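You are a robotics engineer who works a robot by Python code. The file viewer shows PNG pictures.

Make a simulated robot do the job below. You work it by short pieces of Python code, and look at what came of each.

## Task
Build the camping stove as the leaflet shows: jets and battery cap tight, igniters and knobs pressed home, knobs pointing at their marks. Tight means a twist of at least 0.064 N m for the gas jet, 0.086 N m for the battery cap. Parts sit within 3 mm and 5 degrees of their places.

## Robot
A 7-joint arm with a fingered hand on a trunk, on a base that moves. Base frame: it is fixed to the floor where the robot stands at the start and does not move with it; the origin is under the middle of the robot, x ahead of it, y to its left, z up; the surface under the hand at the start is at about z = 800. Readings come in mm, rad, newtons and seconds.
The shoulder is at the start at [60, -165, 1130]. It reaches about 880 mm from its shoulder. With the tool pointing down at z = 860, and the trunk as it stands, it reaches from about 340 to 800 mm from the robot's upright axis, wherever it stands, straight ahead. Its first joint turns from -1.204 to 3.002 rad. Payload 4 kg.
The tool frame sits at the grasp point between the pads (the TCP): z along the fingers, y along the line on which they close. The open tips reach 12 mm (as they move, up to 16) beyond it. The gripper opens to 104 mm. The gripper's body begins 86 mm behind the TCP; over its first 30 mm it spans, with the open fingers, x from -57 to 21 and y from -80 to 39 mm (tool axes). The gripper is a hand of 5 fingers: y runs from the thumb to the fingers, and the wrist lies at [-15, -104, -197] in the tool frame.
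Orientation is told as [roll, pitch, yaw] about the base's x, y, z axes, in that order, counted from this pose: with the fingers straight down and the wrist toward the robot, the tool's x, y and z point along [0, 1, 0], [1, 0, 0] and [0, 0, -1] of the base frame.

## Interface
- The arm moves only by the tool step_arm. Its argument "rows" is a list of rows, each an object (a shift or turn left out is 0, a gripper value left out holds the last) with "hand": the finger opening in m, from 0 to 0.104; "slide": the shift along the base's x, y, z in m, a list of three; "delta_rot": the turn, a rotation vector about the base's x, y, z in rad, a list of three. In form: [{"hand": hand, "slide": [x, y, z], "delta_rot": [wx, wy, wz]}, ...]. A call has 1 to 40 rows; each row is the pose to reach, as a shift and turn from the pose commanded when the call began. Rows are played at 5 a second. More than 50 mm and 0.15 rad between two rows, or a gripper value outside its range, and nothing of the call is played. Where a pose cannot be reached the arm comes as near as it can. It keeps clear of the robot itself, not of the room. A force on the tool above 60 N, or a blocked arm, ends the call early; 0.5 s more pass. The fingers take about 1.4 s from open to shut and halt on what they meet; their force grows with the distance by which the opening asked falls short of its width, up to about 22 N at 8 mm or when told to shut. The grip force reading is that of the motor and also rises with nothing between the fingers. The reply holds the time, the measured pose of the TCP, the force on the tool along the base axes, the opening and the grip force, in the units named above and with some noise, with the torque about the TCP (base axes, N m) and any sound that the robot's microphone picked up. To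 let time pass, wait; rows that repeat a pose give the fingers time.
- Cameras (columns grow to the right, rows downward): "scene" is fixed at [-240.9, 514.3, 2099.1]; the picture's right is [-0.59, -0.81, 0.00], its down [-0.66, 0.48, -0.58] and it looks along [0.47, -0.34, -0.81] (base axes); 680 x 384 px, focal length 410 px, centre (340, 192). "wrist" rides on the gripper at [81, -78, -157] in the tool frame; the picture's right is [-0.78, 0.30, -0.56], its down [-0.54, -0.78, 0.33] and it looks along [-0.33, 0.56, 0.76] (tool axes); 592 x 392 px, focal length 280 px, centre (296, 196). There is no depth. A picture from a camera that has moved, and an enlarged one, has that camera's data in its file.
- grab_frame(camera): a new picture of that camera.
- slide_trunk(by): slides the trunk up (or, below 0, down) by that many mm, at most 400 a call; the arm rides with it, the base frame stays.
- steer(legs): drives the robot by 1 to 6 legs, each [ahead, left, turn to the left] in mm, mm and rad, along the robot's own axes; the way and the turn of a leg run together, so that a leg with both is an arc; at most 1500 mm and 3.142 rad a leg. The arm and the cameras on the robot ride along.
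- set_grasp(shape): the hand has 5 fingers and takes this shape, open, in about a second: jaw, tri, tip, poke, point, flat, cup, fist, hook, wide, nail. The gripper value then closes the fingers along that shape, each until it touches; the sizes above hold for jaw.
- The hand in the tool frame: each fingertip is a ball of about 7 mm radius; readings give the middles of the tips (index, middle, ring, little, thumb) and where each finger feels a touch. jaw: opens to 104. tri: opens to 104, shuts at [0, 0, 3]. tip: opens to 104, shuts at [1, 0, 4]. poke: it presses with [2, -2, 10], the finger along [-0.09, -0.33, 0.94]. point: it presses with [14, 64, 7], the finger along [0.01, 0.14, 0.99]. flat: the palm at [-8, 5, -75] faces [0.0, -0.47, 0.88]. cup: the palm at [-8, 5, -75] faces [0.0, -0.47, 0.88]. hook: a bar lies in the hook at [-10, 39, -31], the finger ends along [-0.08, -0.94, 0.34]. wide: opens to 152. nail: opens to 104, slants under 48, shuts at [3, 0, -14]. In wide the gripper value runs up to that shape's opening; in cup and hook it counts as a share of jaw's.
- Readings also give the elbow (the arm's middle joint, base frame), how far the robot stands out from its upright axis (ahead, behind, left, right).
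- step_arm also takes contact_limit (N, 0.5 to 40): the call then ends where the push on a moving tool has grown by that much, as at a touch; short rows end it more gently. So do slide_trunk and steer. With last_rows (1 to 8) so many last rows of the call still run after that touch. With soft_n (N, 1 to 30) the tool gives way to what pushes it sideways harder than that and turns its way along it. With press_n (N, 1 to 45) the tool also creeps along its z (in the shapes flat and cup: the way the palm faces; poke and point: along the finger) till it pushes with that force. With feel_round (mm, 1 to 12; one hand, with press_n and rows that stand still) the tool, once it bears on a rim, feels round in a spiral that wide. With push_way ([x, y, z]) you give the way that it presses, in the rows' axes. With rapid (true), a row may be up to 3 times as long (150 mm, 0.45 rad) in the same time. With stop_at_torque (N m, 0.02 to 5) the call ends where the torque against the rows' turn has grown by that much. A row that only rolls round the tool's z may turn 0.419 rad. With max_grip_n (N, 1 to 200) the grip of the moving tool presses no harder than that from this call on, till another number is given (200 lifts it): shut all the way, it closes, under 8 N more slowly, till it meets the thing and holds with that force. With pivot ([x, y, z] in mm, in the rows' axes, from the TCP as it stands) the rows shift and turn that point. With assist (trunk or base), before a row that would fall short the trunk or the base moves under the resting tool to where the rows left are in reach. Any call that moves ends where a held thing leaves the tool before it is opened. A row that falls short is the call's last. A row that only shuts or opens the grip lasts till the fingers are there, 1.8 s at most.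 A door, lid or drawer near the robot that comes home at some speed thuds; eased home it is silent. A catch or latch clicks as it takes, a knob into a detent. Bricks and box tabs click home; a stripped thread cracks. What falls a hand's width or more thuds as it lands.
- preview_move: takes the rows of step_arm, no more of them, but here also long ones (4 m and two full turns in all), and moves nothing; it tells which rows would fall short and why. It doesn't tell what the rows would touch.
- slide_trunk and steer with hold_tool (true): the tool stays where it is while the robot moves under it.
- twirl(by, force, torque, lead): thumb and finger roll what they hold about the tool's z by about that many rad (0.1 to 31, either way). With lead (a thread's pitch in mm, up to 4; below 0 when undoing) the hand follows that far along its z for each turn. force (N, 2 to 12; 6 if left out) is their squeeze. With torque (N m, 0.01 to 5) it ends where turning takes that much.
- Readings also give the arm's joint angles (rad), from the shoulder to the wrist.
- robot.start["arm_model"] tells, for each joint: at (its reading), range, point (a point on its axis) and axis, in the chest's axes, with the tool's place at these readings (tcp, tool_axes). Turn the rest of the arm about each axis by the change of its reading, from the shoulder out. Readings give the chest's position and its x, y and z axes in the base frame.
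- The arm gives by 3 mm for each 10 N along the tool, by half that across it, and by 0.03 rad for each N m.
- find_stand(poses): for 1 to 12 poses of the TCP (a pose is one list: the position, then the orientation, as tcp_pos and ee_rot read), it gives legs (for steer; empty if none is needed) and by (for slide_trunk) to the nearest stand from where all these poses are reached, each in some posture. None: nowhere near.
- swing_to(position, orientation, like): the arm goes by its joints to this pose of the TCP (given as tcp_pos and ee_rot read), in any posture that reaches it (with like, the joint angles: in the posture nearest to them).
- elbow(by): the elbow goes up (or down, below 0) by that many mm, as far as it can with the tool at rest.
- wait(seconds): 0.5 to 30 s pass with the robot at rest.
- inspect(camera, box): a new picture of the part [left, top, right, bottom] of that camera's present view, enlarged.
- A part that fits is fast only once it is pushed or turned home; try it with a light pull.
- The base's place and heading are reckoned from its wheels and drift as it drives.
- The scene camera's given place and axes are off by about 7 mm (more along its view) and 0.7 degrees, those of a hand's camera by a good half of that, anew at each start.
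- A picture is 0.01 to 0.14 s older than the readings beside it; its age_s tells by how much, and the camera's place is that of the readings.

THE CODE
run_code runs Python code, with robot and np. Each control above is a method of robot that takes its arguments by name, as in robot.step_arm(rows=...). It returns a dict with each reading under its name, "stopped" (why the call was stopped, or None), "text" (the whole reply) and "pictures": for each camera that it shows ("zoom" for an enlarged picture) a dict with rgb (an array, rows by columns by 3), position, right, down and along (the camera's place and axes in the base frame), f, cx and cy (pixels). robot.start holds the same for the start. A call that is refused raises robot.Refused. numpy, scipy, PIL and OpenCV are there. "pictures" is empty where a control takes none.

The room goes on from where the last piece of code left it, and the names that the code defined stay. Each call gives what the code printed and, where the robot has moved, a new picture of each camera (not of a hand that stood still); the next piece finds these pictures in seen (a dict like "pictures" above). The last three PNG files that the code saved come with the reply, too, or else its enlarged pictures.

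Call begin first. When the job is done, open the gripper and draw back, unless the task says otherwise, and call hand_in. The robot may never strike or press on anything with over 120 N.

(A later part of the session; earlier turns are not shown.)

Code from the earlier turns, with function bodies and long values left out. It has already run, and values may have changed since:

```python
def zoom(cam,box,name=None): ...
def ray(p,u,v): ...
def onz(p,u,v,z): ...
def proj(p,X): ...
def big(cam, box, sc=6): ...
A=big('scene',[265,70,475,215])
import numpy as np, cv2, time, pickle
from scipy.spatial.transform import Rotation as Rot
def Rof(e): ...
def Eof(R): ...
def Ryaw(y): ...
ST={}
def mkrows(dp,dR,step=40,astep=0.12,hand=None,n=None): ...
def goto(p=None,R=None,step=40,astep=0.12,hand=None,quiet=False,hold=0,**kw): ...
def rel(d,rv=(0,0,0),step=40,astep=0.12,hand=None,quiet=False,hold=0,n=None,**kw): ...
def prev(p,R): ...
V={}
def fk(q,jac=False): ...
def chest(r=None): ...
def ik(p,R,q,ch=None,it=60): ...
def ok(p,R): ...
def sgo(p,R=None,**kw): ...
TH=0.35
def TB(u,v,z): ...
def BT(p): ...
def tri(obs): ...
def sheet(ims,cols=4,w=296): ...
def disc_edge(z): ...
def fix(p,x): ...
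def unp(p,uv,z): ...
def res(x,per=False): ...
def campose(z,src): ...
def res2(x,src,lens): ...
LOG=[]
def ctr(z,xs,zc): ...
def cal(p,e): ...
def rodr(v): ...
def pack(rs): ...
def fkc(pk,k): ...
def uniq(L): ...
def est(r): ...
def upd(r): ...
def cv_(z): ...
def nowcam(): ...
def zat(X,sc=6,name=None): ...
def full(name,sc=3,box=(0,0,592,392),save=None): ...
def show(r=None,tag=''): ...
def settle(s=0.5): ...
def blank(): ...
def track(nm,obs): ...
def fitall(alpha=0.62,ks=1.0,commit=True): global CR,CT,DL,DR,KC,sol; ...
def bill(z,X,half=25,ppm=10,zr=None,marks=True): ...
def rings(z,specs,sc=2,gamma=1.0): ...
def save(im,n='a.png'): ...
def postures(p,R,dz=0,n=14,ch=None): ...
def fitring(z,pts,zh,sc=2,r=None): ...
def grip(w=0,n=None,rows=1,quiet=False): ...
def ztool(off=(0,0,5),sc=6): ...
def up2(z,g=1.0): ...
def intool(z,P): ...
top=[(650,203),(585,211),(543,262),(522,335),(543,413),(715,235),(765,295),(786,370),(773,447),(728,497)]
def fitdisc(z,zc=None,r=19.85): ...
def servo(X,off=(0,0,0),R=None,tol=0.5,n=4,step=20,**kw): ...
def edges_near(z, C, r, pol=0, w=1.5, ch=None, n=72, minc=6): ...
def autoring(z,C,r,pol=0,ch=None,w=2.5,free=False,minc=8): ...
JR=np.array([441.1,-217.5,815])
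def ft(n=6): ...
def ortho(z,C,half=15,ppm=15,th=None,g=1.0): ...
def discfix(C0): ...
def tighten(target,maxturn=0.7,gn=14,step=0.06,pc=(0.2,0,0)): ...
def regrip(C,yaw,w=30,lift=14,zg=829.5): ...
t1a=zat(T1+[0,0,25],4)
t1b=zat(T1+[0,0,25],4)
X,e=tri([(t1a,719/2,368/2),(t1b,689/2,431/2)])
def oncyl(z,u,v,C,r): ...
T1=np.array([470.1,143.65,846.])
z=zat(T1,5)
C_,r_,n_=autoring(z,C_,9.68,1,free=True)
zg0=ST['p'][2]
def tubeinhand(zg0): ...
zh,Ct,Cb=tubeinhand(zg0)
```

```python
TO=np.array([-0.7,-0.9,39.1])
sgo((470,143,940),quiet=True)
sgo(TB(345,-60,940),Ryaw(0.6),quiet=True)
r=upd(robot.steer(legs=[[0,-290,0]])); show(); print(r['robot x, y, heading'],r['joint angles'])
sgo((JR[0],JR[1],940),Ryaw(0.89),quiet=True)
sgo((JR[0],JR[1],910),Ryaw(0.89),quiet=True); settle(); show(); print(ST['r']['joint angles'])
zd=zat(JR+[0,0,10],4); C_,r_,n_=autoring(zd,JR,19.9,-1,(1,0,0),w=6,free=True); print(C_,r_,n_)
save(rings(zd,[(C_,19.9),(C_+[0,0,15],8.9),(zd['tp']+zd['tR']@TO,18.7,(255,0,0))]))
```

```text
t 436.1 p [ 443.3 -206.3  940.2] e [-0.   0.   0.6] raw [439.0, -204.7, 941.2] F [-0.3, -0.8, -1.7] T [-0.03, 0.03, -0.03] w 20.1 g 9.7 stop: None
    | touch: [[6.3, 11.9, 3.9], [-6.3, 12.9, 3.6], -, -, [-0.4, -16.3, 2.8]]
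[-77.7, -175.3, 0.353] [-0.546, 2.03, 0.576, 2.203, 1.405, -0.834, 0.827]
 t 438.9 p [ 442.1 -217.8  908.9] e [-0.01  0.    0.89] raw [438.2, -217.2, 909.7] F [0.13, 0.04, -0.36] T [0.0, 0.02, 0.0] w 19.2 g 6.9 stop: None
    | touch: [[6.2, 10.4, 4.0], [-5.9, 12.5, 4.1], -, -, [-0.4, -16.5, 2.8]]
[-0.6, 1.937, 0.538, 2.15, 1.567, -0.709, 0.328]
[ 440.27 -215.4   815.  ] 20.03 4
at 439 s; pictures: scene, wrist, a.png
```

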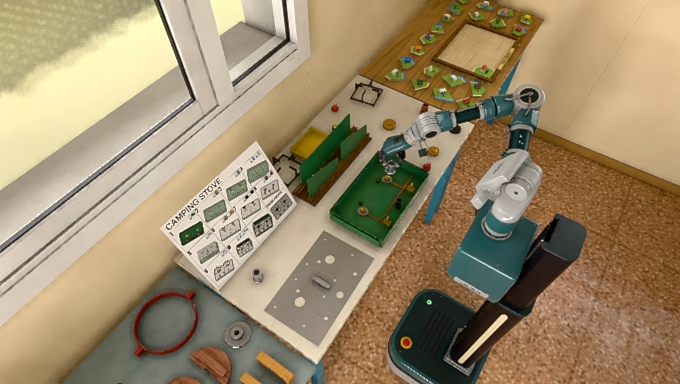

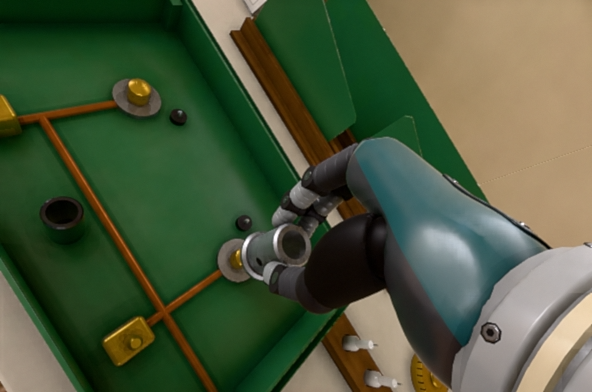

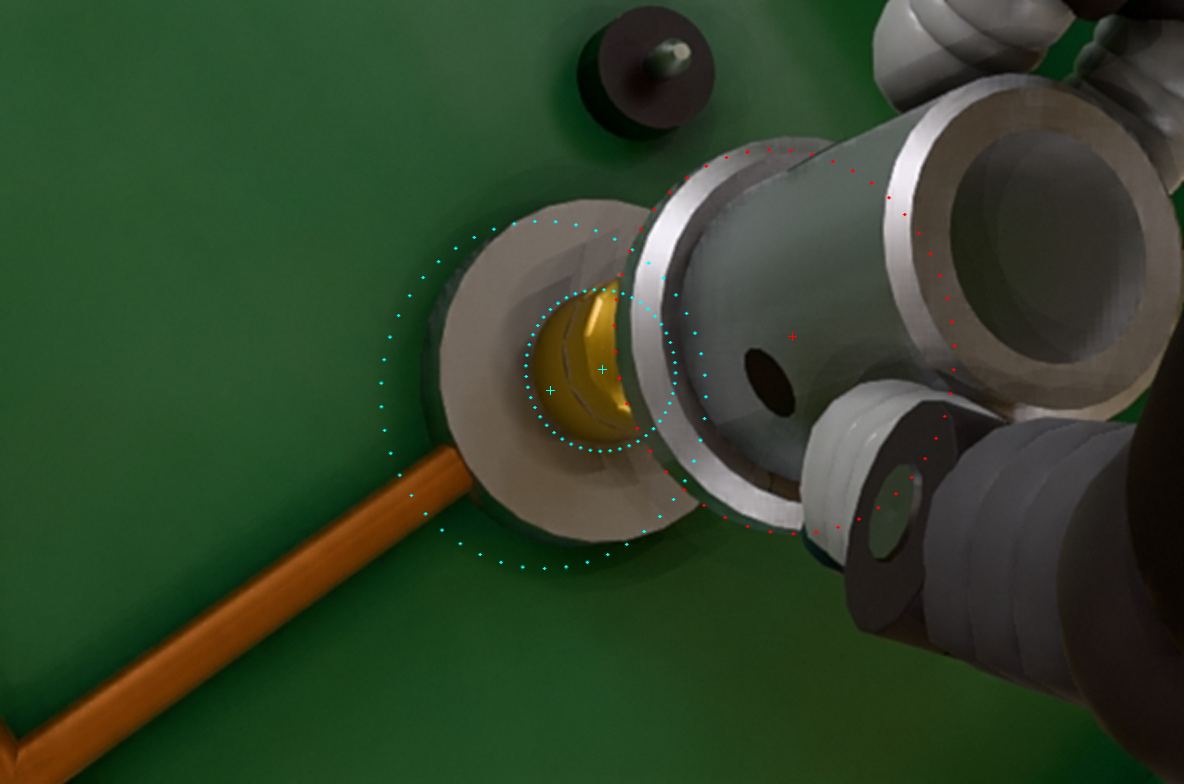

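```python
TH=0.3556
M0=np.array([410.7,-133.2,0.]); U=np.array([np.cos(TH),np.sin(TH),0]); Vv=np.array([-np.sin(TH),np.cos(TH),0]); Z=np.array([0,0,1.])
def CB(u,v,z): return M0+u*U+v*Vv+z*Z     # case frame (origin between the burners) -> world
def BC(p): p=np.array(p,float)-M0; return np.stack([p@U,p@Vv,p@Z],-1)
DRIFT=np.zeros(3)
def Rz(a): return Rot.from_rotvec([0,0,a]).as_matrix()
def est(r):
    pk=pack([r]); p,R=fkc(pk,KC); p=p[0].copy(); p[2]+=0.62*(r['chest position'][2]-pk[1][0,2]); R=R[0]
    d=r.get('drift',DRIFT); Q=Rz(d[2]); return Q@(p-M0)+M0+[d[0],d[1],0],Q@R
def upd(r):
    if 'tcp_pos' in r:
        l={k:v for k,v in r.items() if k!='pictures'}; l['drift']=DRIFT.copy(); LOG.append(l); ST['r']=l; ST['p'],ST['R']=est(l)
    return r
_mk=mkrows
def mkrows(dp,dR,step=40,astep=0.12,hand=None,n=None):
    Q=Rz(-DRIFT[2]); return _mk(Q@dp,Q@dR@Q.T,step,astep,hand,n)
def setdrift(meas,true,rot=True):
    global DRIFT
    m=np.array(meas,float)[:,:2]; t=np.array(true,float)[:,:2]; a=0
    if len(m)>1 and rot:
        mm=m-m.mean(0); tt=t-t.mean(0); a=np.arctan2((mm[:,0]*tt[:,1]-mm[:,1]*tt[:,0]).sum(),(mm*tt).sum())
    Q=Rz(a)[:2,:2]; sh=t.mean(0)-(Q@(m.mean(0)-M0[:2])+M0[:2])
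    DRIFT=np.r_[Q@DRIFT[:2]+sh,DRIFT[2]+a]
    ST['r']=dict(ST['r'],drift=DRIFT.copy()); ST['p'],ST['R']=est(ST['r'])
    print('drift',DRIFT*[1,1,1000],'res',(((m-M0[:2])@Q.T+M0[:2]+sh)-t).ravel())
def findring(z,C,r,pol=0,ch=None,rng_=12,minc=8):
    C=np.array(C,float); a=np.linspace(0,2*np.pi,72,endpoint=False); u=np.c_[np.cos(a),np.sin(a),0*a]
    im=cv2.GaussianBlur(z['rgb'].astype(np.float32),(0,0),1.5); g=np.arange(-rng_,rng_+.01,0.5)
    O=np.stack(np.meshgrid(g,g,indexing='ij'),-1).reshape(-1,2); O=np.c_[O,np.zeros(len(O))]+C
    S=[]
    for rr in (r-0.5,r+0.5):
        uv=proj(z,O[:,None]+u*rr).astype(np.float32)-.5; S.append(cv2.remap(im,uv[...,0],uv[...,1],cv2.INTER_LINEAR,borderMode=cv2.BORDER_REPLICATE))
    D=S[1]-S[0]; sc=np.linalg.norm(D,axis=-1) if pol==0 else pol*(D@np.array(ch if ch is not None else [.58,.58,.58]))
    k=np.clip(sc,-10,35).mean(1).argmax()
    return autoring(z,O[k],r,pol,ch,w=1.3,free=True,minc=minc)
DLc=CB(0,90,815); DRc=CB(0,-90,815)
zl=zat(DLc,4); a=findring(zl,DLc,19.9,-1,(1,0,0)); b=findring(zd,DRc,19.9,-1,(1,0,0)); print(a,b,np.linalg.norm(a[0]-b[0]))
save(np.hstack([rings(zl,[(a[0],19.9)],1),rings(zd,[(b[0],19.9)],1)]))
```

```text
(array([383.98, -45.24, 815.  ]), np.float64(20.04), 65) (array([ 447.55, -214.14,  815.  ]), np.float64(20.04), 47) 180.46471647032905
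at 439 s; pictures: a.png
```

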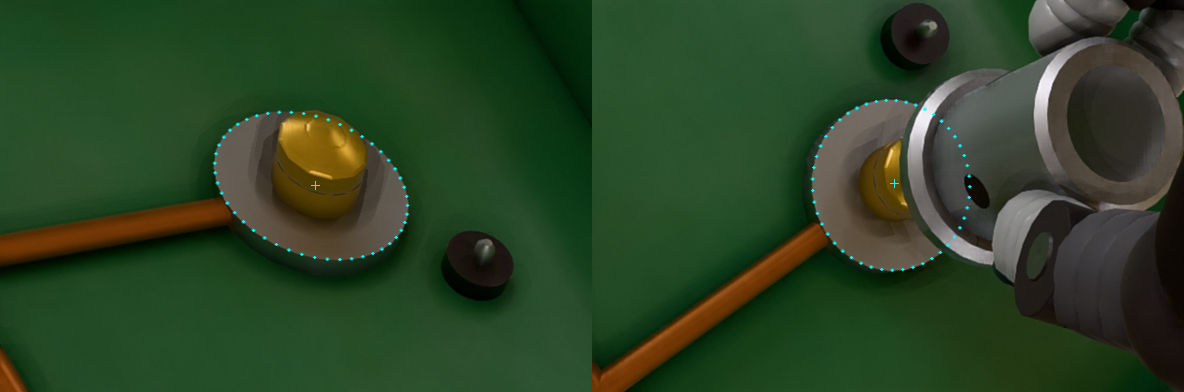

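```python
setdrift([a[0],b[0]],[DLc,DRc])
servo(DRc+[0,0,28],TO,Ryaw(0.89),n=3)
zd=zat(DRc+[0,0,10],4); b=findring(zd,DRc,19.9,-1,(1,0,0),rng_=4); print(b, 'tube',ST['p']+ST['R']@TO)
save(rings(zd,[(b[0],19.9),(zd['tp']+zd['tR']@TO,18.7,(255,0,0))]),'b.png')
d=b[0]-(ST['p']+ST['R']@TO); print(d); assert np.linalg.norm(d[:2])<2.5
rel((d[0],d[1],-6),quiet=True); settle()
r=rel((0,0,-26),step=1.0,contact_limit=2.5); settle(); show(); print('tube',ST['p']+ST['R']@TO)
zd=zat(DRc+[0,0,20],4); save(rings(zd,[(DRc,19.9),(zd['tp']+zd['tR']@TO,18.7,(255,0,0))]))
```

```text
drift [-5.08 -3.48 -4.34] res [-0.08  0.22  0.08 -0.22]
servo 2 err [-0.47 -0.12 -0.04] rot [ 1.32  1.43 -1.41] mrad
(array([ 442.32, -217.77,  815.  ]), np.float64(20.05), 45) tube [ 442.5  -217.45  843.04]
[ -0.18  -0.33 -28.04]
 t 448.9 p [ 442.3 -216.6  854.9] e [-0.   -0.    0.89] raw [442.8, -212.7, 853.5] F [-0.6, -0.6, -0.2] T [0.0, 0.05, 0.0] w 19.7 g 7.4 stop: stopped in row 25: the force on the tool changed by as much as was asked; the commanded pose now lies on the row's line, as far along as the tool got
    | touch: [[5.8, 11.4, 4.2], [-5.9, 12.4, 3.8], -, -, [0.4, -15.9, 2.9]]
    | stopped in row 25: the force on the tool changed by as much as was asked; the commanded pose now lies on the row's line, as far along as the tool got
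 t 449.4 p [ 442.4 -216.   855.6] e [-0.   -0.    0.89] raw [442.8, -212.4, 853.5] F [-0.5, 0.31, 1.17] T [0.01, 0.04, -0.04] w 18.9 g 6.8 stop: None
    | touch: [[5.3, 11.8, 4.9], [-6.1, 13.0, 3.8], -, -, [-0.1, -16.4, 3.6]]
tube [ 442.51 -217.1   816.54]
at 449 s; pictures: scene, wrist, b.png, a.png
```

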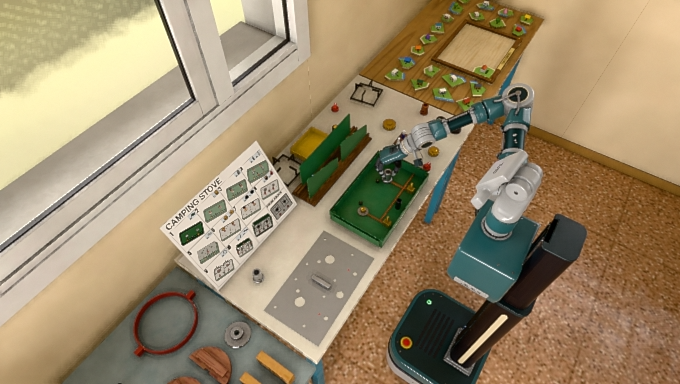

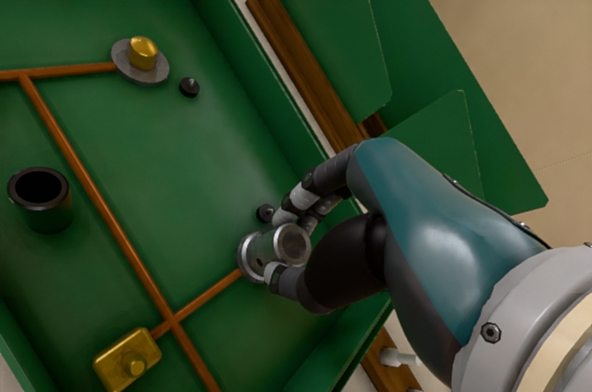

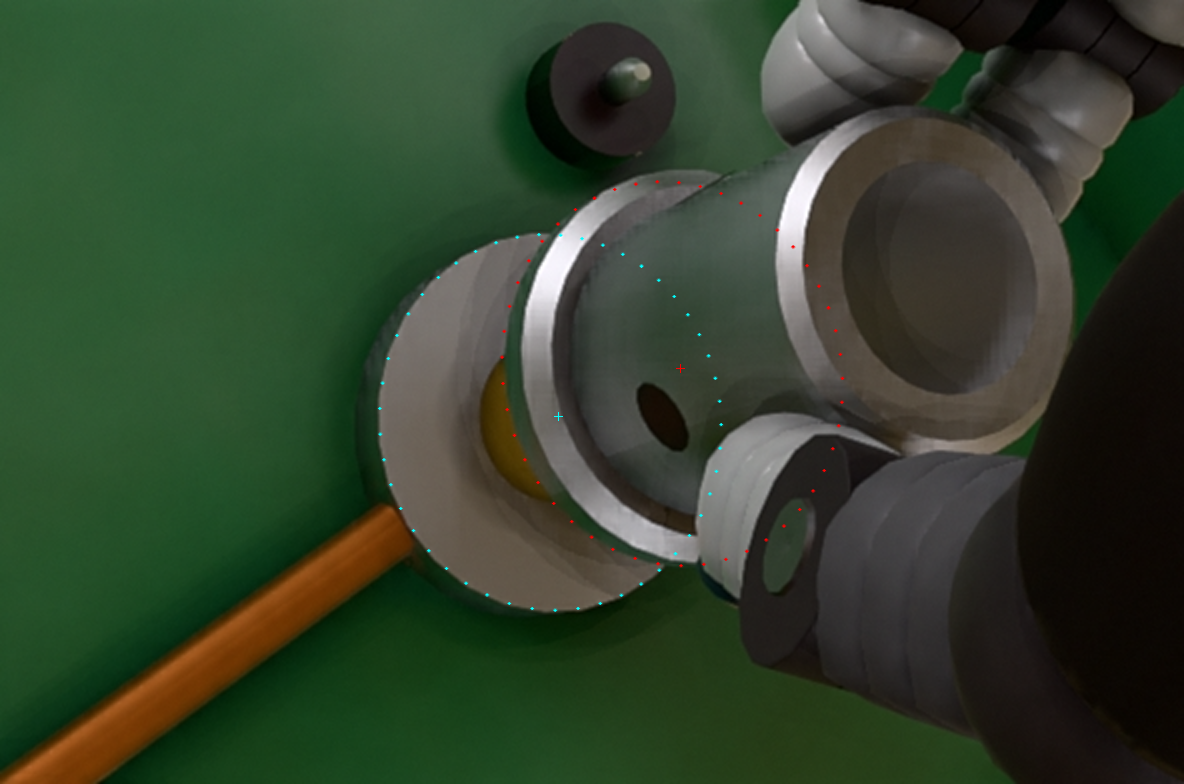

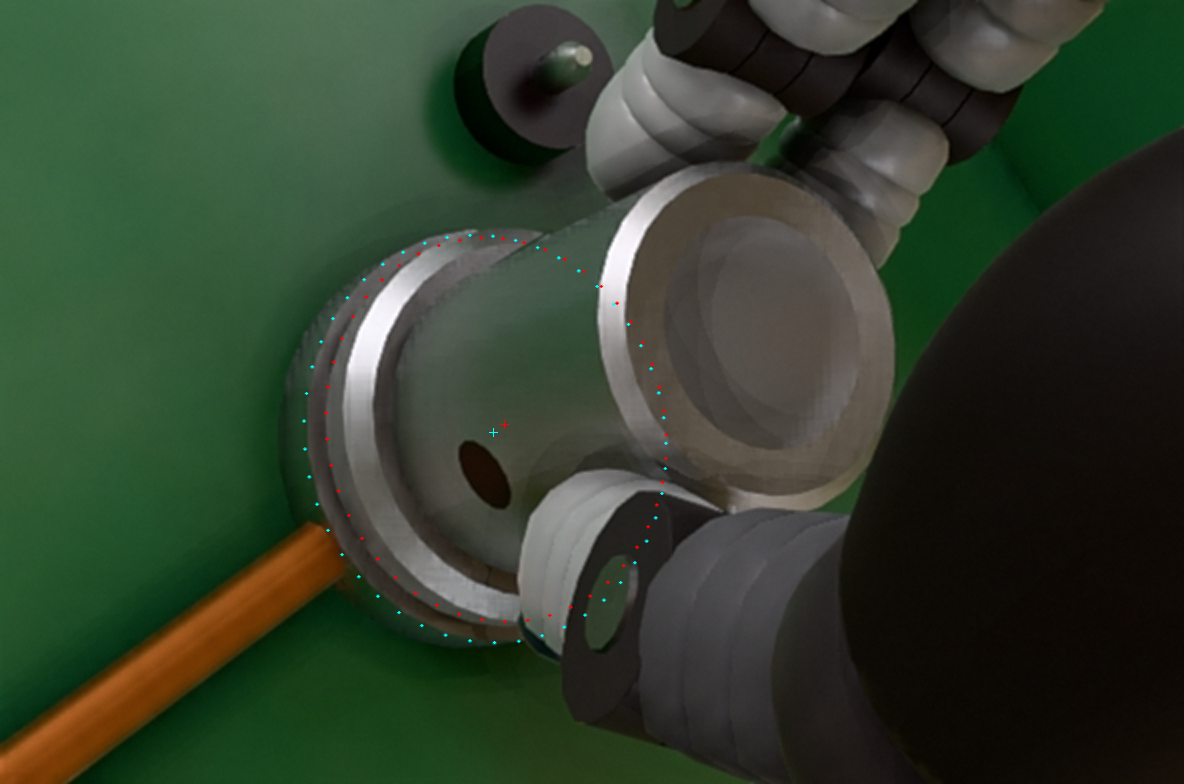

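```python
grip(52,quiet=True); settle(); rel((0,0,35),step=12,quiet=True)
sgo(CB(-10,-40,945),Ryaw(0.9),quiet=True); settle(); full('c1',3,(0,0,400,392),save='a.png')
sgo(CB(-10,-10,945),Ryaw(-0.3),quiet=True); settle(); full('c2',3,(0,0,400,392),save='b.png'); show()
```

```text
t 457.6 p [ 404.5 -145.2  945.4] e [ 0.01  0.   -0.3 ] raw [405.7, -140.8, 945.2] F [-0.16, -0.28, 0.12] T [-0.03, -0.01, 0.0] w 51.8 g 0.0 stop: None
at 458 s; pictures: scene, wrist, a.png, b.png
```

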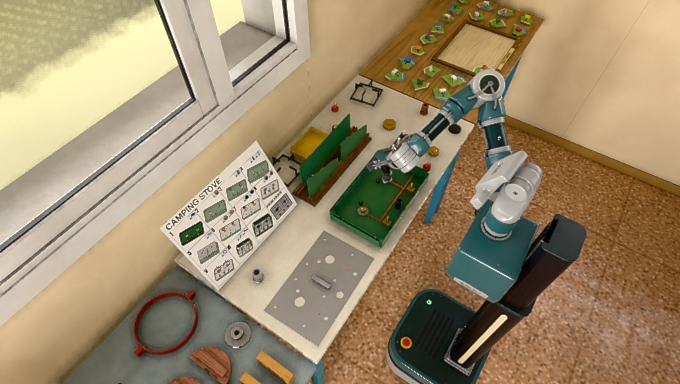

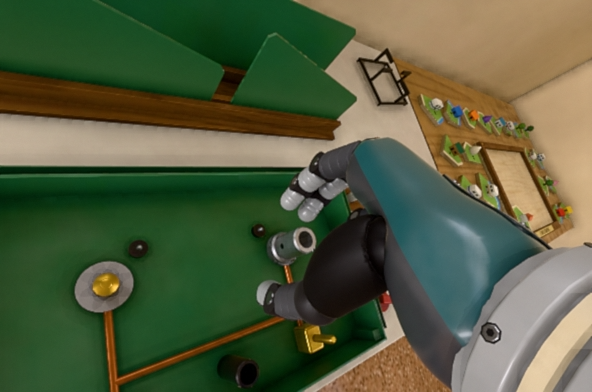

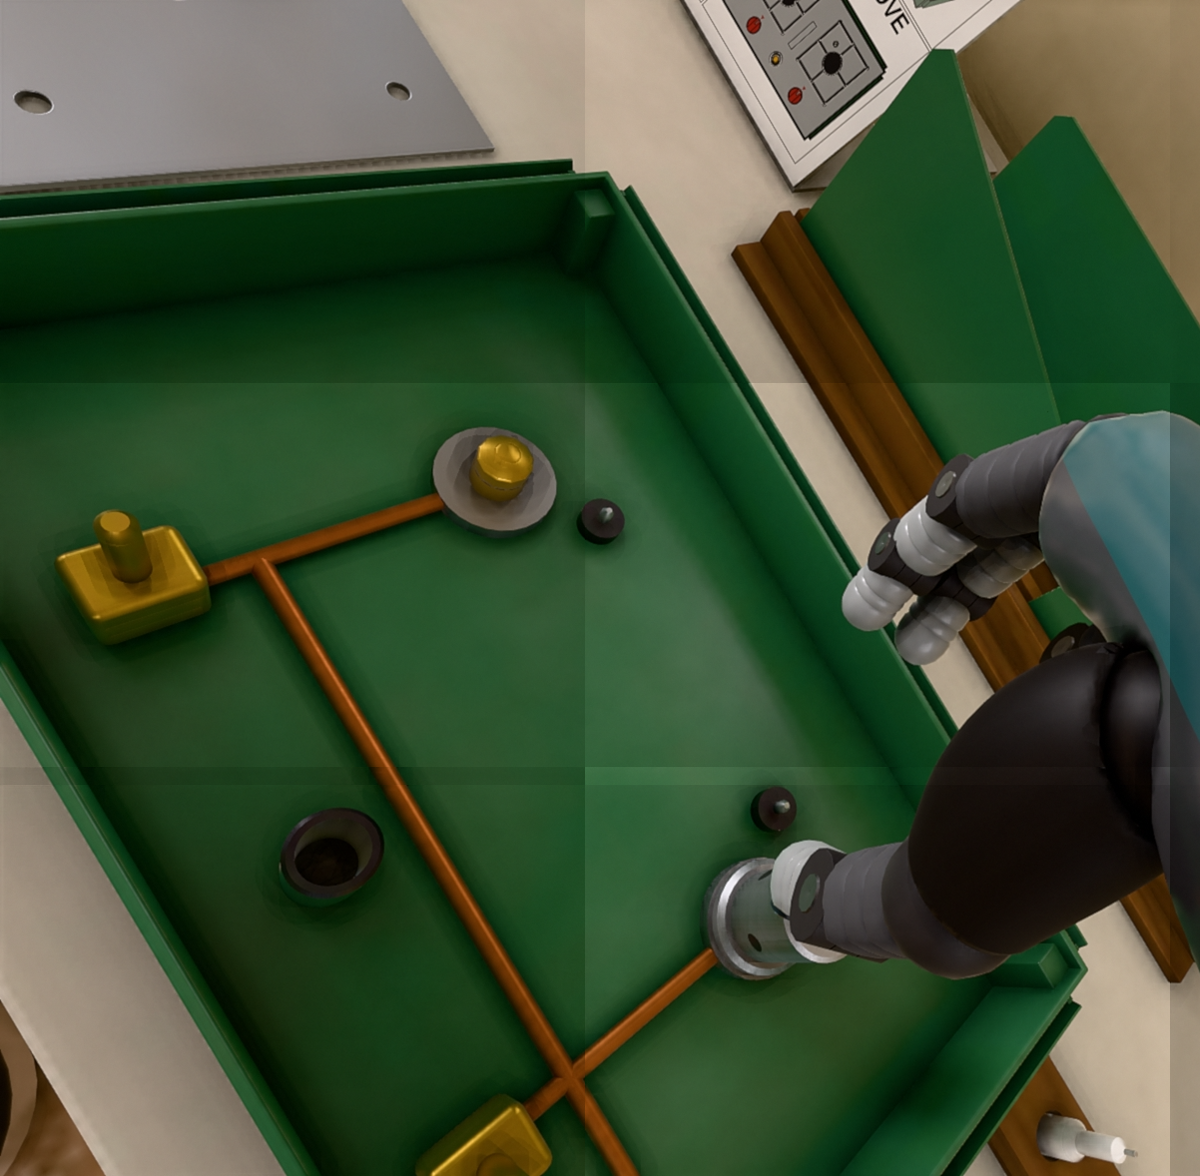

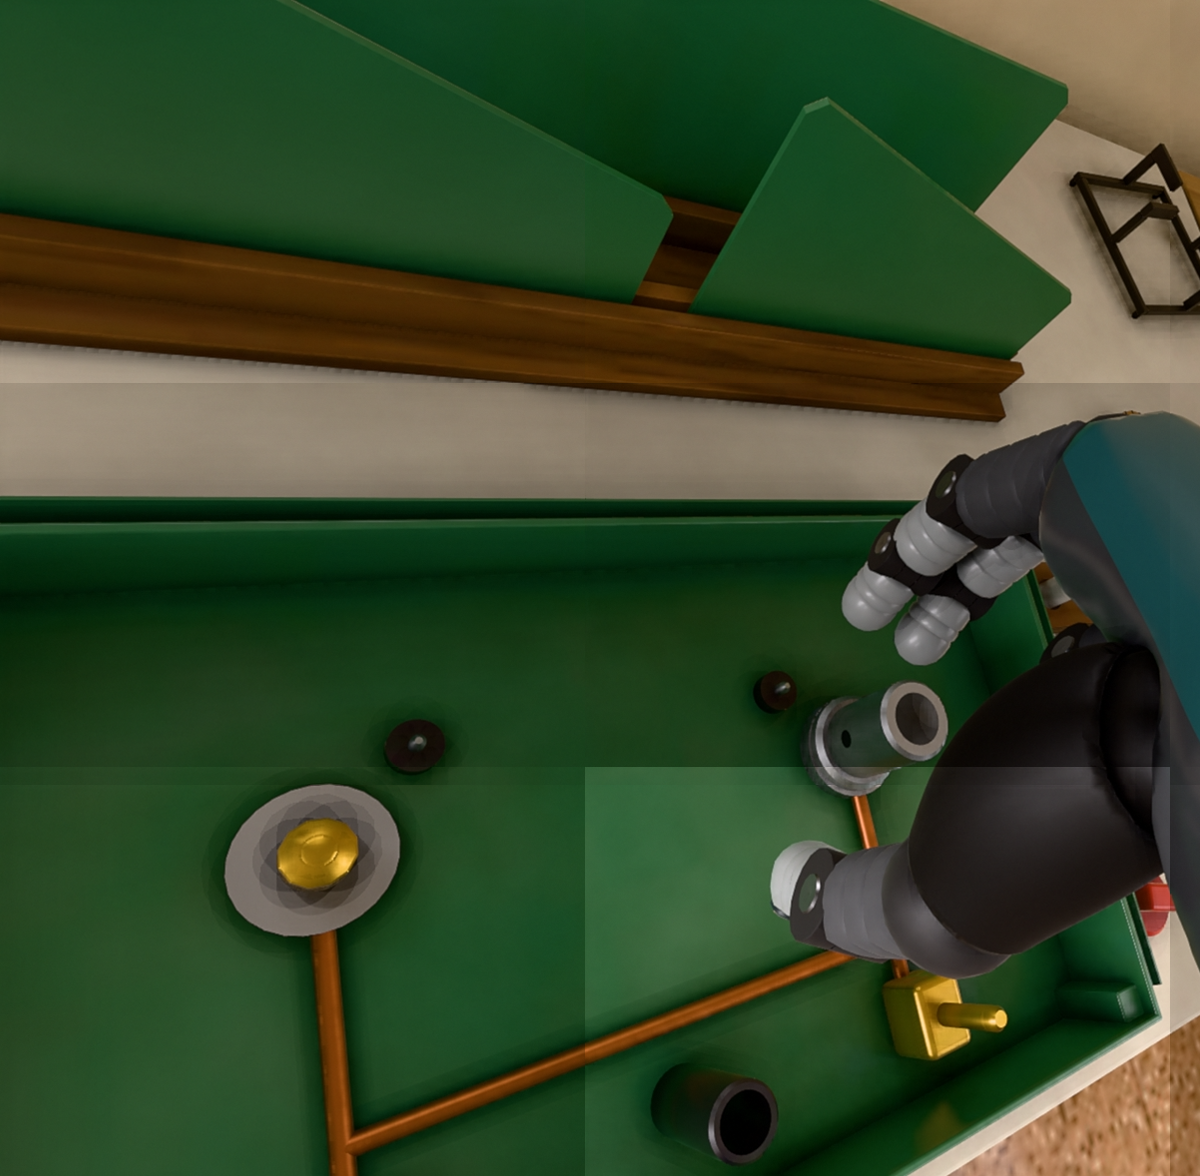

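```python
c1,c2=V['c1'],V['c2']
for nm,obs in dict(pinL=[(c1,607,511),(c2,419,740)],pinR=[(c1,786,805),(c2,786,686)],btube=[(c1,333,853),(c2,743,1119)],jetL=[(c1,509,451),(c2,319,851)]).items():
    X,e=tri(obs); print(nm,BC(X),e)
for h in (855,858,860): print(h,'stemL',BC(onz(c1,115,522,h)),'stemR',BC(onz(c2,999,1021,h)))
for h in (843,845,847,850): print(h,'BL',BC(onz(c1,608,172,h)),'BR',BC(onz(c1,1087,969,h)),'FR',BC(onz(c2,1161,1016,h)))
# tube hole direction
print(oncyl(c1,755,943,DRc,15),oncyl(c2,846,739,DRc,15))
```

```text
pinL [ 25.71  63.08 823.61] [0.32 0.32]
pinR [ 25.76 -61.98 824.14] [0.21 0.21]
btube [-98.49   0.09 855.21] [0.06 0.06]
jetL [ -1.23  89.9  837.97] [0.08 0.08]
855 stemL [-101.85   94.23  855.  ] stemR [-106.4   -96.15  855.  ]
858 stemL [-102.05   92.92  858.  ] stemR [-105.43  -93.8   858.  ]
860 stemL [-102.18   92.04  860.  ] stemR [-104.79  -92.23  860.  ]
843 BL [ 92.03 186.43 843.  ] BR [  91.68 -183.83  843.  ] FR [-137.16 -188.26  843.  ]
845 BL [ 90.42 184.89 845.  ] BR [  90.07 -182.54  845.  ] FR [-136.31 -186.06  845.  ]
847 BL [ 88.8  183.34 847.  ] BR [  88.46 -181.24  847.  ] FR [-135.46 -183.86  847.  ]
850 BL [ 86.39 181.03 850.  ] BR [  86.04 -179.3   850.  ] FR [-134.19 -180.56  850.  ]
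(array([ 427.72, -222.06,  837.13]), np.float64(-182.9607078021063)) (array([ 436.89, -203.48,  836.02]), np.float64(89.6633533866013))
at 458 s; pictures: none, as the robot has not moved
```

```python
PINL=CB(25.8,62.5,824); PINR=CB(25.8,-62.5,824); BTU=CB(-98.5,0,855)
sgo(CB(0,-40,960),Ryaw(TH),quiet=True)
r=upd(robot.steer(legs=[[0,470,0]])); show(); print(r['robot x, y, heading'],BC(ST['p']))
T2=np.array([386,399,846.])
sgo(T2+[-10,-30,100],Ryaw(TH),quiet=True); settle(); t2a=zat(T2-[0,0,20],4)
sgo(T2+[-20,-20,100],Ryaw(1.2),quiet=True); settle(); t2b=zat(T2-[0,0,20],4); print(ST['r']['joint angles'])
a=findring(t2a,T2,9.7,1,rng_=15); b=findring(t2b,T2,9.7,1,rng_=15); print(a,b)
save(rings(t2a,[(a[0],9.7)]),'a.png'); save(rings(t2b,[(b[0],9.7)]),'b.png')
```

```text
t 462.0 p [258.9 268.7 960.1] e [ 0.   -0.    0.36] raw [265.5, 271.6, 958.6] F [0.5, -0.9, 1.1] T [0.0, 0.01, -0.02] w 51.8 g 0.0 stop: None
[-245.9, 264.6, 0.352] [ -2.39 429.62 960.11]
[-1.091, 2.419, 1.044, 1.543, 2.07, -0.757, -0.22]
(array([371.81, 396.49, 846.  ]), np.float64(9.63), 72) (array([372.27, 396.93, 846.  ]), np.float64(9.64), 72)
at 467 s; pictures: scene, wrist, a.png, b.png
```

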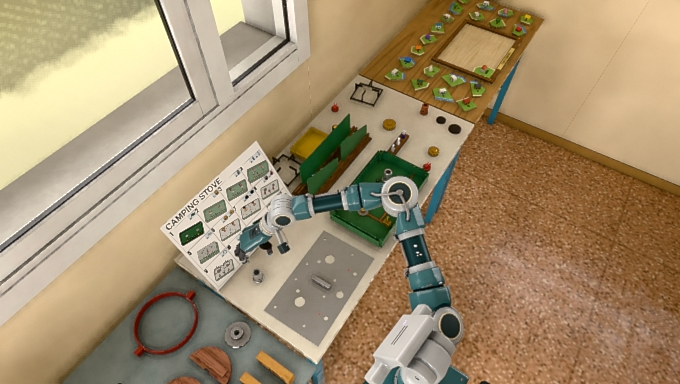

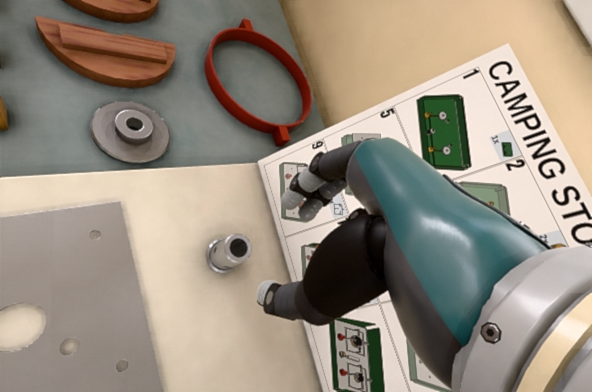

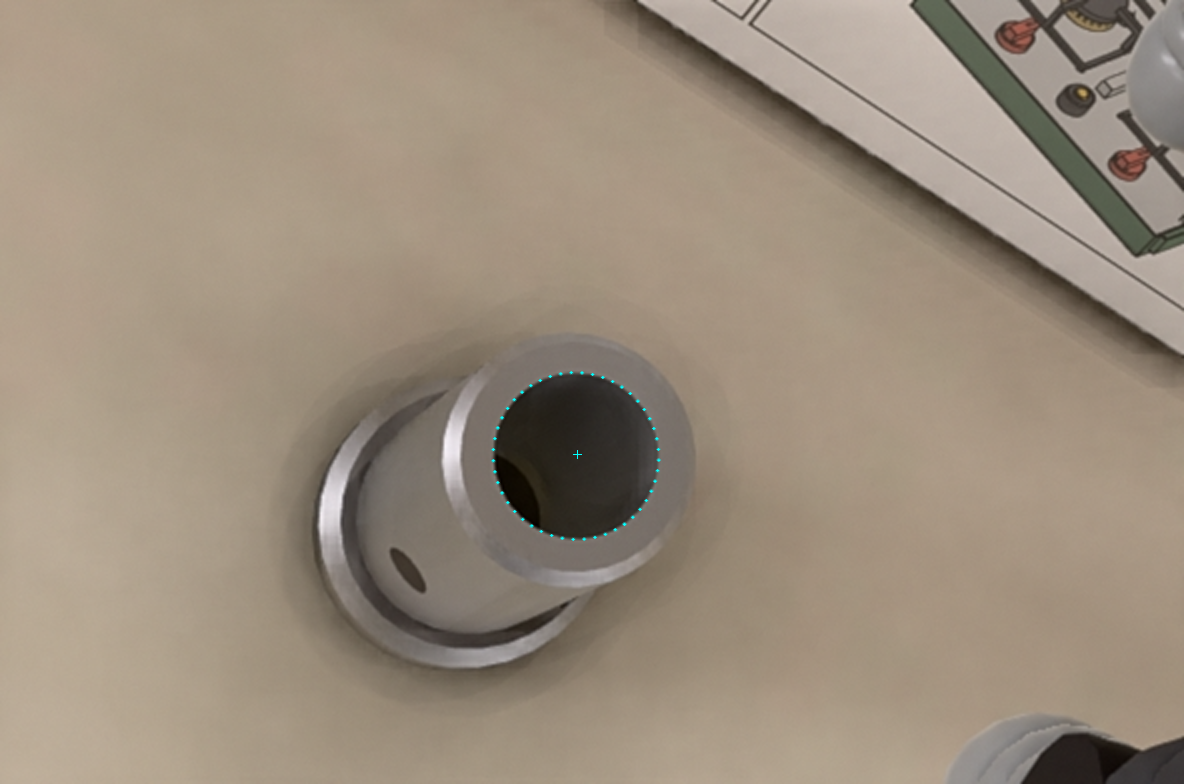

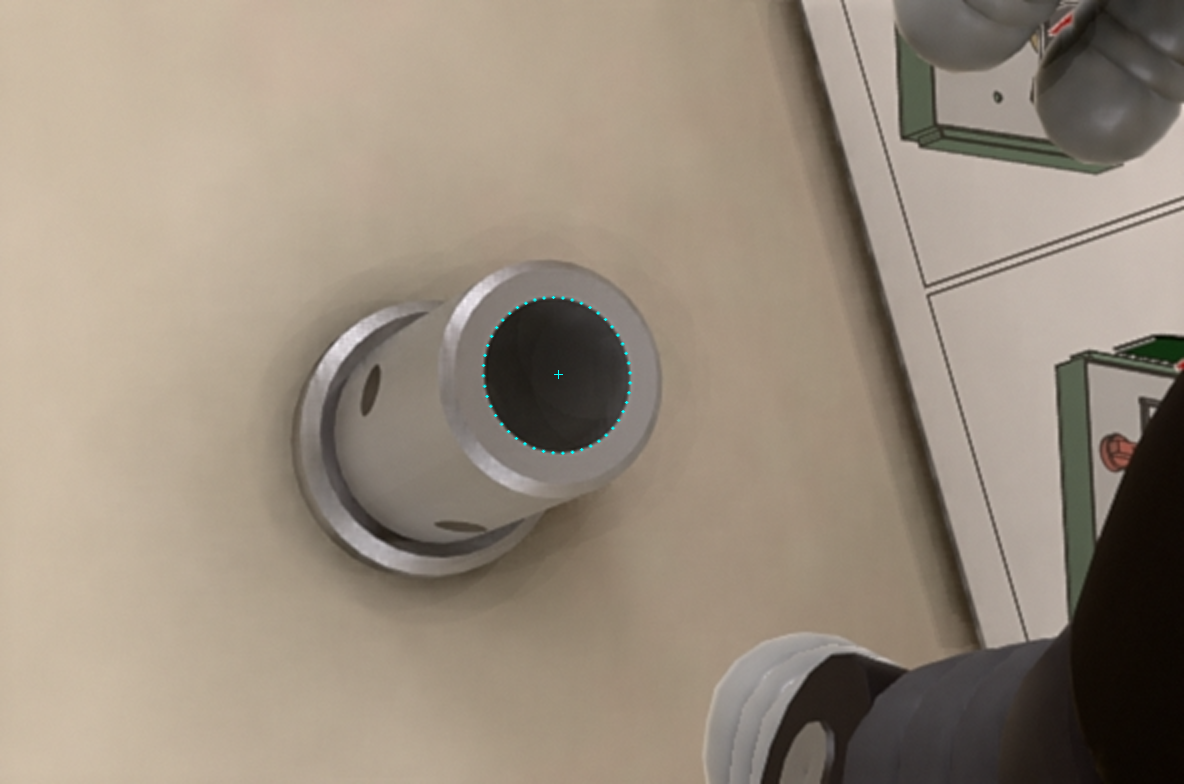

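```python
T2=(a[0]+b[0])/2
print(oncyl(t2a,408/2,570/2,T2,15)[1],oncyl(t2b,371/2,390/2,T2,15)[1],oncyl(t2b,460/2,526/2,T2,15)[1])
sgo((T2[0],T2[1],930),Ryaw(TH),quiet=True); sgo((T2[0],T2[1],875),Ryaw(TH),quiet=True,step=25); settle()
z=zat(T2,5); C_,r_,n_=findring(z,T2,9.68,1,rng_=4); print(C_,r_,n_); assert n_>30
servo((C_[0],C_[1],839),(0,0,0),Ryaw(TH),step=12,n=3)
z=zat(T2,5); C_,r_,n_=autoring(z,C_,9.68,1,free=True); print(C_,r_,n_,intool(z,C_)); assert np.linalg.norm(intool(z,C_)[:2])<1.8
grip(0,10); zg0=ST['p'][2]
rel((0,0,30),step=8); settle(); show()
zh=ztool((0,0,10),4); top=zh['tp']+zh['tR']@[-0.5,-0.8,zg0-846]
Ct,r_,n_=autoring(zh,top,9.72,1,free=True); print(intool(zh,Ct),r_,n_)
save(rings(zh,[(Ct,9.72),(Ct-[0,0,46],18.7)]))
```

```text
155.1677215667017 153.42722263642636 -117.87233453766616
[371.9 396.7 846. ] 9.63 72
servo 2 err [  0.82   5.37 -27.64] rot [-5.51  4.18 -5.47] mrad
[373.12 396.49 846.  ] 9.69 72 [ 4.03  3.61 20.67]
Traceback (most recent call last):
  File "code60", line 7, in <module>
    z=zat(T2,5); C_,r_,n_=autoring(z,C_,9.68,1,free=True); print(C_,r_,n_,intool(z,C_)); assert np.linalg.norm(intool(z,C_)[:2])<1.8
                                                                                                ^^^^^^^^^^^^^^^^^^^^^^^^^^^^^^^^^^^^
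AssertionError
at 474 s; pictures: scene, wrist, 918_zoom.png, 925_zoom.png
```

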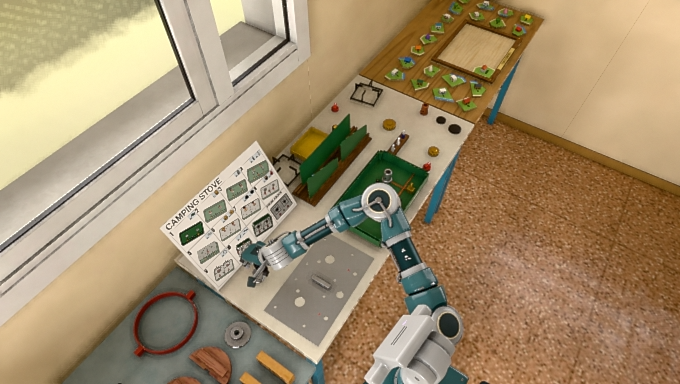

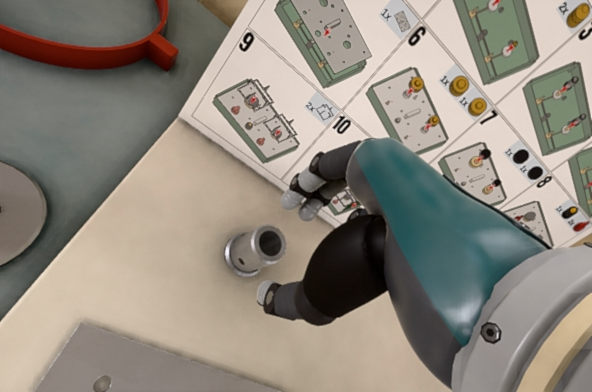

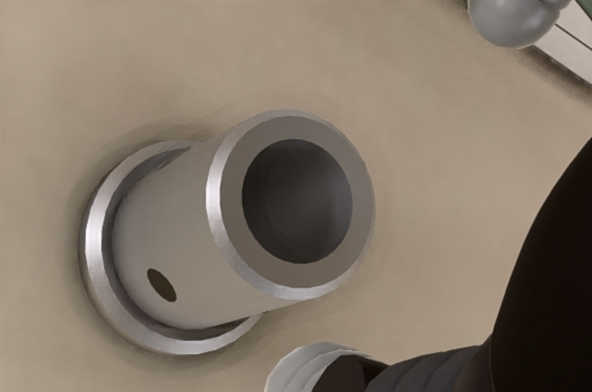

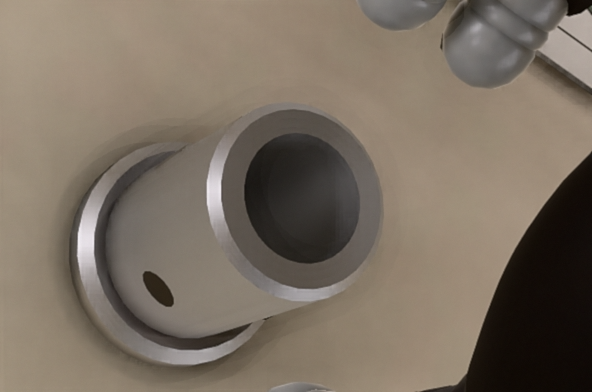

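```python
for l in LOG[-6:]: show(l); print(l['joint angles'])
def goto(p=None,R=None,step=40,astep=0.12,hand=None,quiet=False,hold=0,**kw):
    p=ST['p'] if p is None else np.array(p,float)
    dR=np.eye(3) if R is None else R@ST['R'].T
    rows=mkrows(p-ST['p'],dR,step,astep,hand)
    rows+= [dict(rows[-1]) for _ in range(hold)]
    assert len(rows)<=40,len(rows)
    r=upd(robot.step_arm(rows=rows,**kw))
    short='out of reach' in r['text']
    if not quiet or r['stopped'] or short: show(r)
    if short: raise RuntimeError('fell short')
    return r
def rel(d,rv=(0,0,0),step=40,astep=0.12,hand=None,quiet=False,hold=0,n=None,**kw):
    rows=mkrows(np.array(d,float),Rot.from_rotvec(rv).as_matrix(),step,astep,hand,n)
    rows+= [dict(rows[-1]) for _ in range(hold)]
    r=upd(robot.step_arm(rows=rows,**kw))
    short='out of reach' in r['text']
    if not quiet or r['stopped'] or short: show(r)
    if short: raise RuntimeError('fell short')
    return r
```

```text
t 471.3 p [371.6 394.  871.8] e [ 0.   -0.01  0.36] raw [377.2, 398.5, 872.8] F [0.5, 0.6, 0.1] T [-0.02, 0.03, 0.0] w 51.8 g 0.0 stop: None
    | out of reach, approached as far as the arm can: row 2 (row 2: joint 1, 2 at its end (1 is at the shoulder); short by 11.0 mm and 0.0 rad)
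[-1.161, 2.559, 0.972, 1.71, 1.192, -0.888, 1.318]
 t 471.8 p [371.3 393.9 871.6] e [ 0.   -0.    0.36] raw [377.3, 398.5, 873.0] F [0.38, -0.07, -0.06] T [0.01, 0.02, 0.02] w 51.8 g 0.0 stop: None
[-1.161, 2.559, 0.972, 1.71, 1.194, -0.888, 1.316]
 t 472.2 p [370.8 391.8 868.3] e [ 0.   -0.    0.36] raw [374.6, 395.7, 869.5] F [0.1, -0.6, 0.5] T [0.01, 0.01, -0.02] w 51.8 g 0.2 stop: None
    | out of reach, approached as far as the arm can: row 1 (row 1: joint 1, 2 at its end (1 is at the shoulder); short by 8.0 mm and 0.0 rad)
[-1.164, 2.555, 0.967, 1.716, 1.183, -0.885, 1.325]
 t 472.7 p [370.7 392.6 869. ] e [ 0.01 -0.01  0.36] raw [374.7, 395.7, 869.7] F [-0.5, -0.71, -0.08] T [0.02, 0.04, 0.02] w 51.8 g 0.1 stop: None
[-1.164, 2.555, 0.969, 1.716, 1.183, -0.885, 1.325]
 t 473.3 p [371.  391.4 866.6] e [ 0.   -0.01  0.36] raw [375.6, 395.8, 867.8] F [-0.1, 0.0, -0.8] T [0.0, 0.01, -0.01] w 51.8 g 0.1 stop: None
    | out of reach, approached as far as the arm can: row 1 (row 1: joint 1, 2 at its end (1 is at the shoulder); short by 8.0 mm and 0.0 rad)
[-1.155, 2.56, 0.949, 1.717, 1.183, -0.871, 1.333]
 t 473.8 p [371.1 391.3 866.6] e [ 0.   -0.01  0.36] raw [375.5, 395.7, 867.6] F [-0.45, 0.15, -0.2] T [-0.02, -0.03, -0.01] w 51.8 g 0.0 stop: None
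[-1.155, 2.56, 0.949, 1.717, 1.183, -0.871, 1.333]
at 474 s; pictures: none, as the robot has not moved
```

```python
print(ST['r']['elbow'])
r=upd(robot.elbow(by=-70)); show(); print(r['joint angles'],r['elbow'])
settle(); z=zat(T2,5); C_,r_,n_=findring(z,T2,9.68,1,rng_=4); print(C_,r_,n_); assert n_>30
assert ok((C_[0],C_[1],839),Ryaw(TH))
servo((C_[0],C_[1],866),(0,0,0),Ryaw(TH),step=12,n=1)
servo((C_[0],C_[1],839),(0,0,0),Ryaw(TH),step=12,n=3); print(ST['r']['joint angles'])
z=zat(T2,5); C_,r_,n_=autoring(z,C_,9.68,1,free=True); print(C_,r_,n_,intool(z,C_)); assert np.linalg.norm(intool(z,C_)[:2])<1.8
grip(0,10); zg0=ST['p'][2]
rel((0,0,30),step=8); settle(); show()
zh=ztool((0,0,10),4); top=zh['tp']+zh['tR']@[-0.5,-0.8,zg0-846]
Ct,r_,n_=autoring(zh,top,9.72,1,free=True); print(intool(zh,Ct),r_,n_)
save(rings(zh,[(Ct,9.72),(Ct-[0,0,46],18.7)]))
```

```text
[187.5, 66.1, 1188.0]
 t 474.2 p [371.1 391.3 866.6] e [ 0.   -0.01  0.36] raw [375.5, 395.7, 867.6] F [0.4, 0.3, -0.4] T [-0.02, 0.03, -0.02] w 51.8 g 0.1 stop: None
    | out of reach, approached as far as the arm can: row 1
[-1.155, 2.56, 0.949, 1.717, 1.183, -0.871, 1.333] [187.5, 66.1, 1188.0]
[373.11 396.48 846.  ] 9.69 72
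PREVIEW: would fall short: row 1 (row 1: joint 1, 2 at its end (1 is at the shoulder); short by 26.0 mm and 0.017 rad; another posture of the arm reaches the last pose; with assist the robot looks for a place from which the rows are in reach)
Traceback (most recent call last):
  File "code62", line 5, in <module>
    assert ok((C_[0],C_[1],839),Ryaw(TH))
           ~~^^^^^^^^^^^^^^^^^^^^^^^^^^^^
AssertionError
at 475 s; pictures: scene, wrist, 929_zoom.png
```

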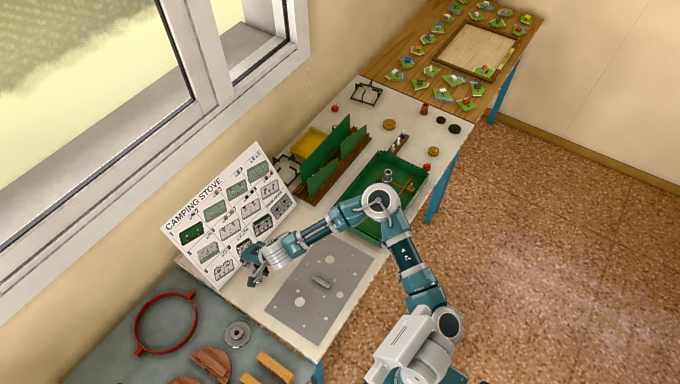

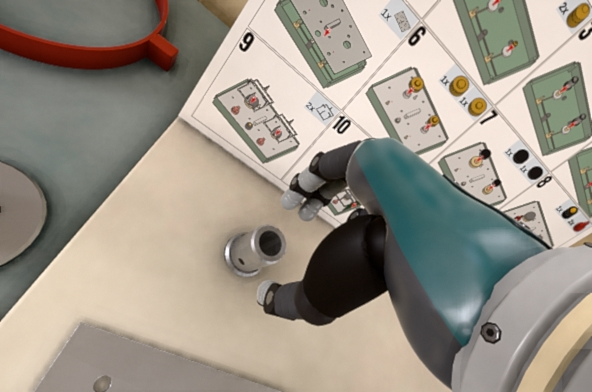

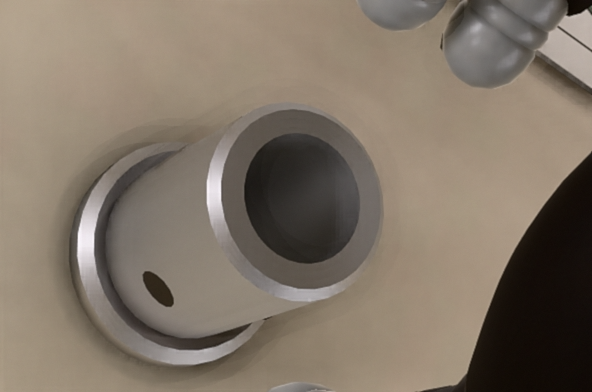

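```python
rel((0,0,25),quiet=True)
r=upd(robot.slide_trunk(by=-90,hold_tool=True)); show(); print(r['joint angles'],r['elbow'])
settle(); z=zat(T2,5); C_,r_,n_=findring(z,T2,9.68,1,rng_=4); print(C_,r_,n_); assert n_>30
assert ok((C_[0],C_[1],839),Ryaw(TH))
servo((C_[0],C_[1],866),(0,0,0),Ryaw(TH),step=12,n=1)
servo((C_[0],C_[1],839),(0,0,0),Ryaw(TH),step=12,n=3); print(ST['r']['joint angles'])
z=zat(T2,5); C_,r_,n_=autoring(z,C_,9.68,1,free=True); print(C_,r_,n_,intool(z,C_)); assert np.linalg.norm(intool(z,C_)[:2])<1.8
grip(0,10); zg0=ST['p'][2]
rel((0,0,30),step=8); settle(); show()
zh=ztool((0,0,10),4); top=zh['tp']+zh['tR']@[-0.5,-0.8,zg0-846]
Ct,r_,n_=autoring(zh,top,9.72,1,free=True); print(intool(zh,Ct),r_,n_)
save(rings(zh,[(Ct,9.72),(Ct-[0,0,46],18.7)]))
```

```text
t 477.2 p [369.9 393.2 890.9] e [ 0.01 -0.01  0.36] raw [375.9, 396.5, 893.6] F [0.8, 0.0, 0.1] T [-0.01, 0.02, -0.01] w 51.8 g 0.0 stop: None
[-0.979, 2.548, 1.038, 1.672, 1.452, -1.002, 1.117] [163.4, 47.1, 1147.0]
[371.34 396.97 846.  ] 9.59 72
servo 0 err [ 0.05  0.47 -0.13] rot [-5.12  1.49 -6.14] mrad
servo 1 err [-0.04 -0.35 -0.74] rot [-0.96 -3.58  3.65] mrad
[-1.072, 2.56, 1.021, 1.686, 1.34, -0.963, 1.21]
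[371.48 397.37 846.  ] 9.64 62 [ 0.02  0.09 -6.26]
 t 482.4 p [371.4 397.3 839.8] e [0.   0.   0.35] raw [375.5, 400.7, 840.5] F [-0.17, -0.09, 0.01] T [0.01, -0.04, 0.01] w 22.4 g 6.7 stop: None
    | touch: [[6.4, 12.6, 4.9], [-7.0, 13.4, 3.5], -, -, [-0.3, -14.5, 3.8]]
    tips [9.3, 16.8, 5.2] [-0.6, -20.3, 3.1]
 t 483.7 p [371.8 397.6 869.6] e [-0.    0.    0.35] raw [378.1, 401.3, 870.5] F [-0.1, -0.5, -1.0] T [0.0, 0.02, 0.02] w 22.3 g 8.0 stop: None
    | touch: [[5.9, 13.3, 4.0], [-7.2, 14.3, 3.6], -, -, [-0.3, -13.9, 2.6]]
 t 484.2 p [371.8 397.6 869.6] e [-0.    0.    0.35] raw [377.9, 401.4, 870.6] F [-0.29, -0.21, -0.44] T [0.02, 0.02, 0.02] w 22.3 g 6.8 stop: None
    | touch: [[6.2, 13.0, 4.4], [-7.2, 13.6, 4.3], -, -, [-0.5, -14.4, 3.1]]
[ 0.05 -0.21 -6.25] 9.64 28
at 484 s; pictures: scene, wrist, a.png
```

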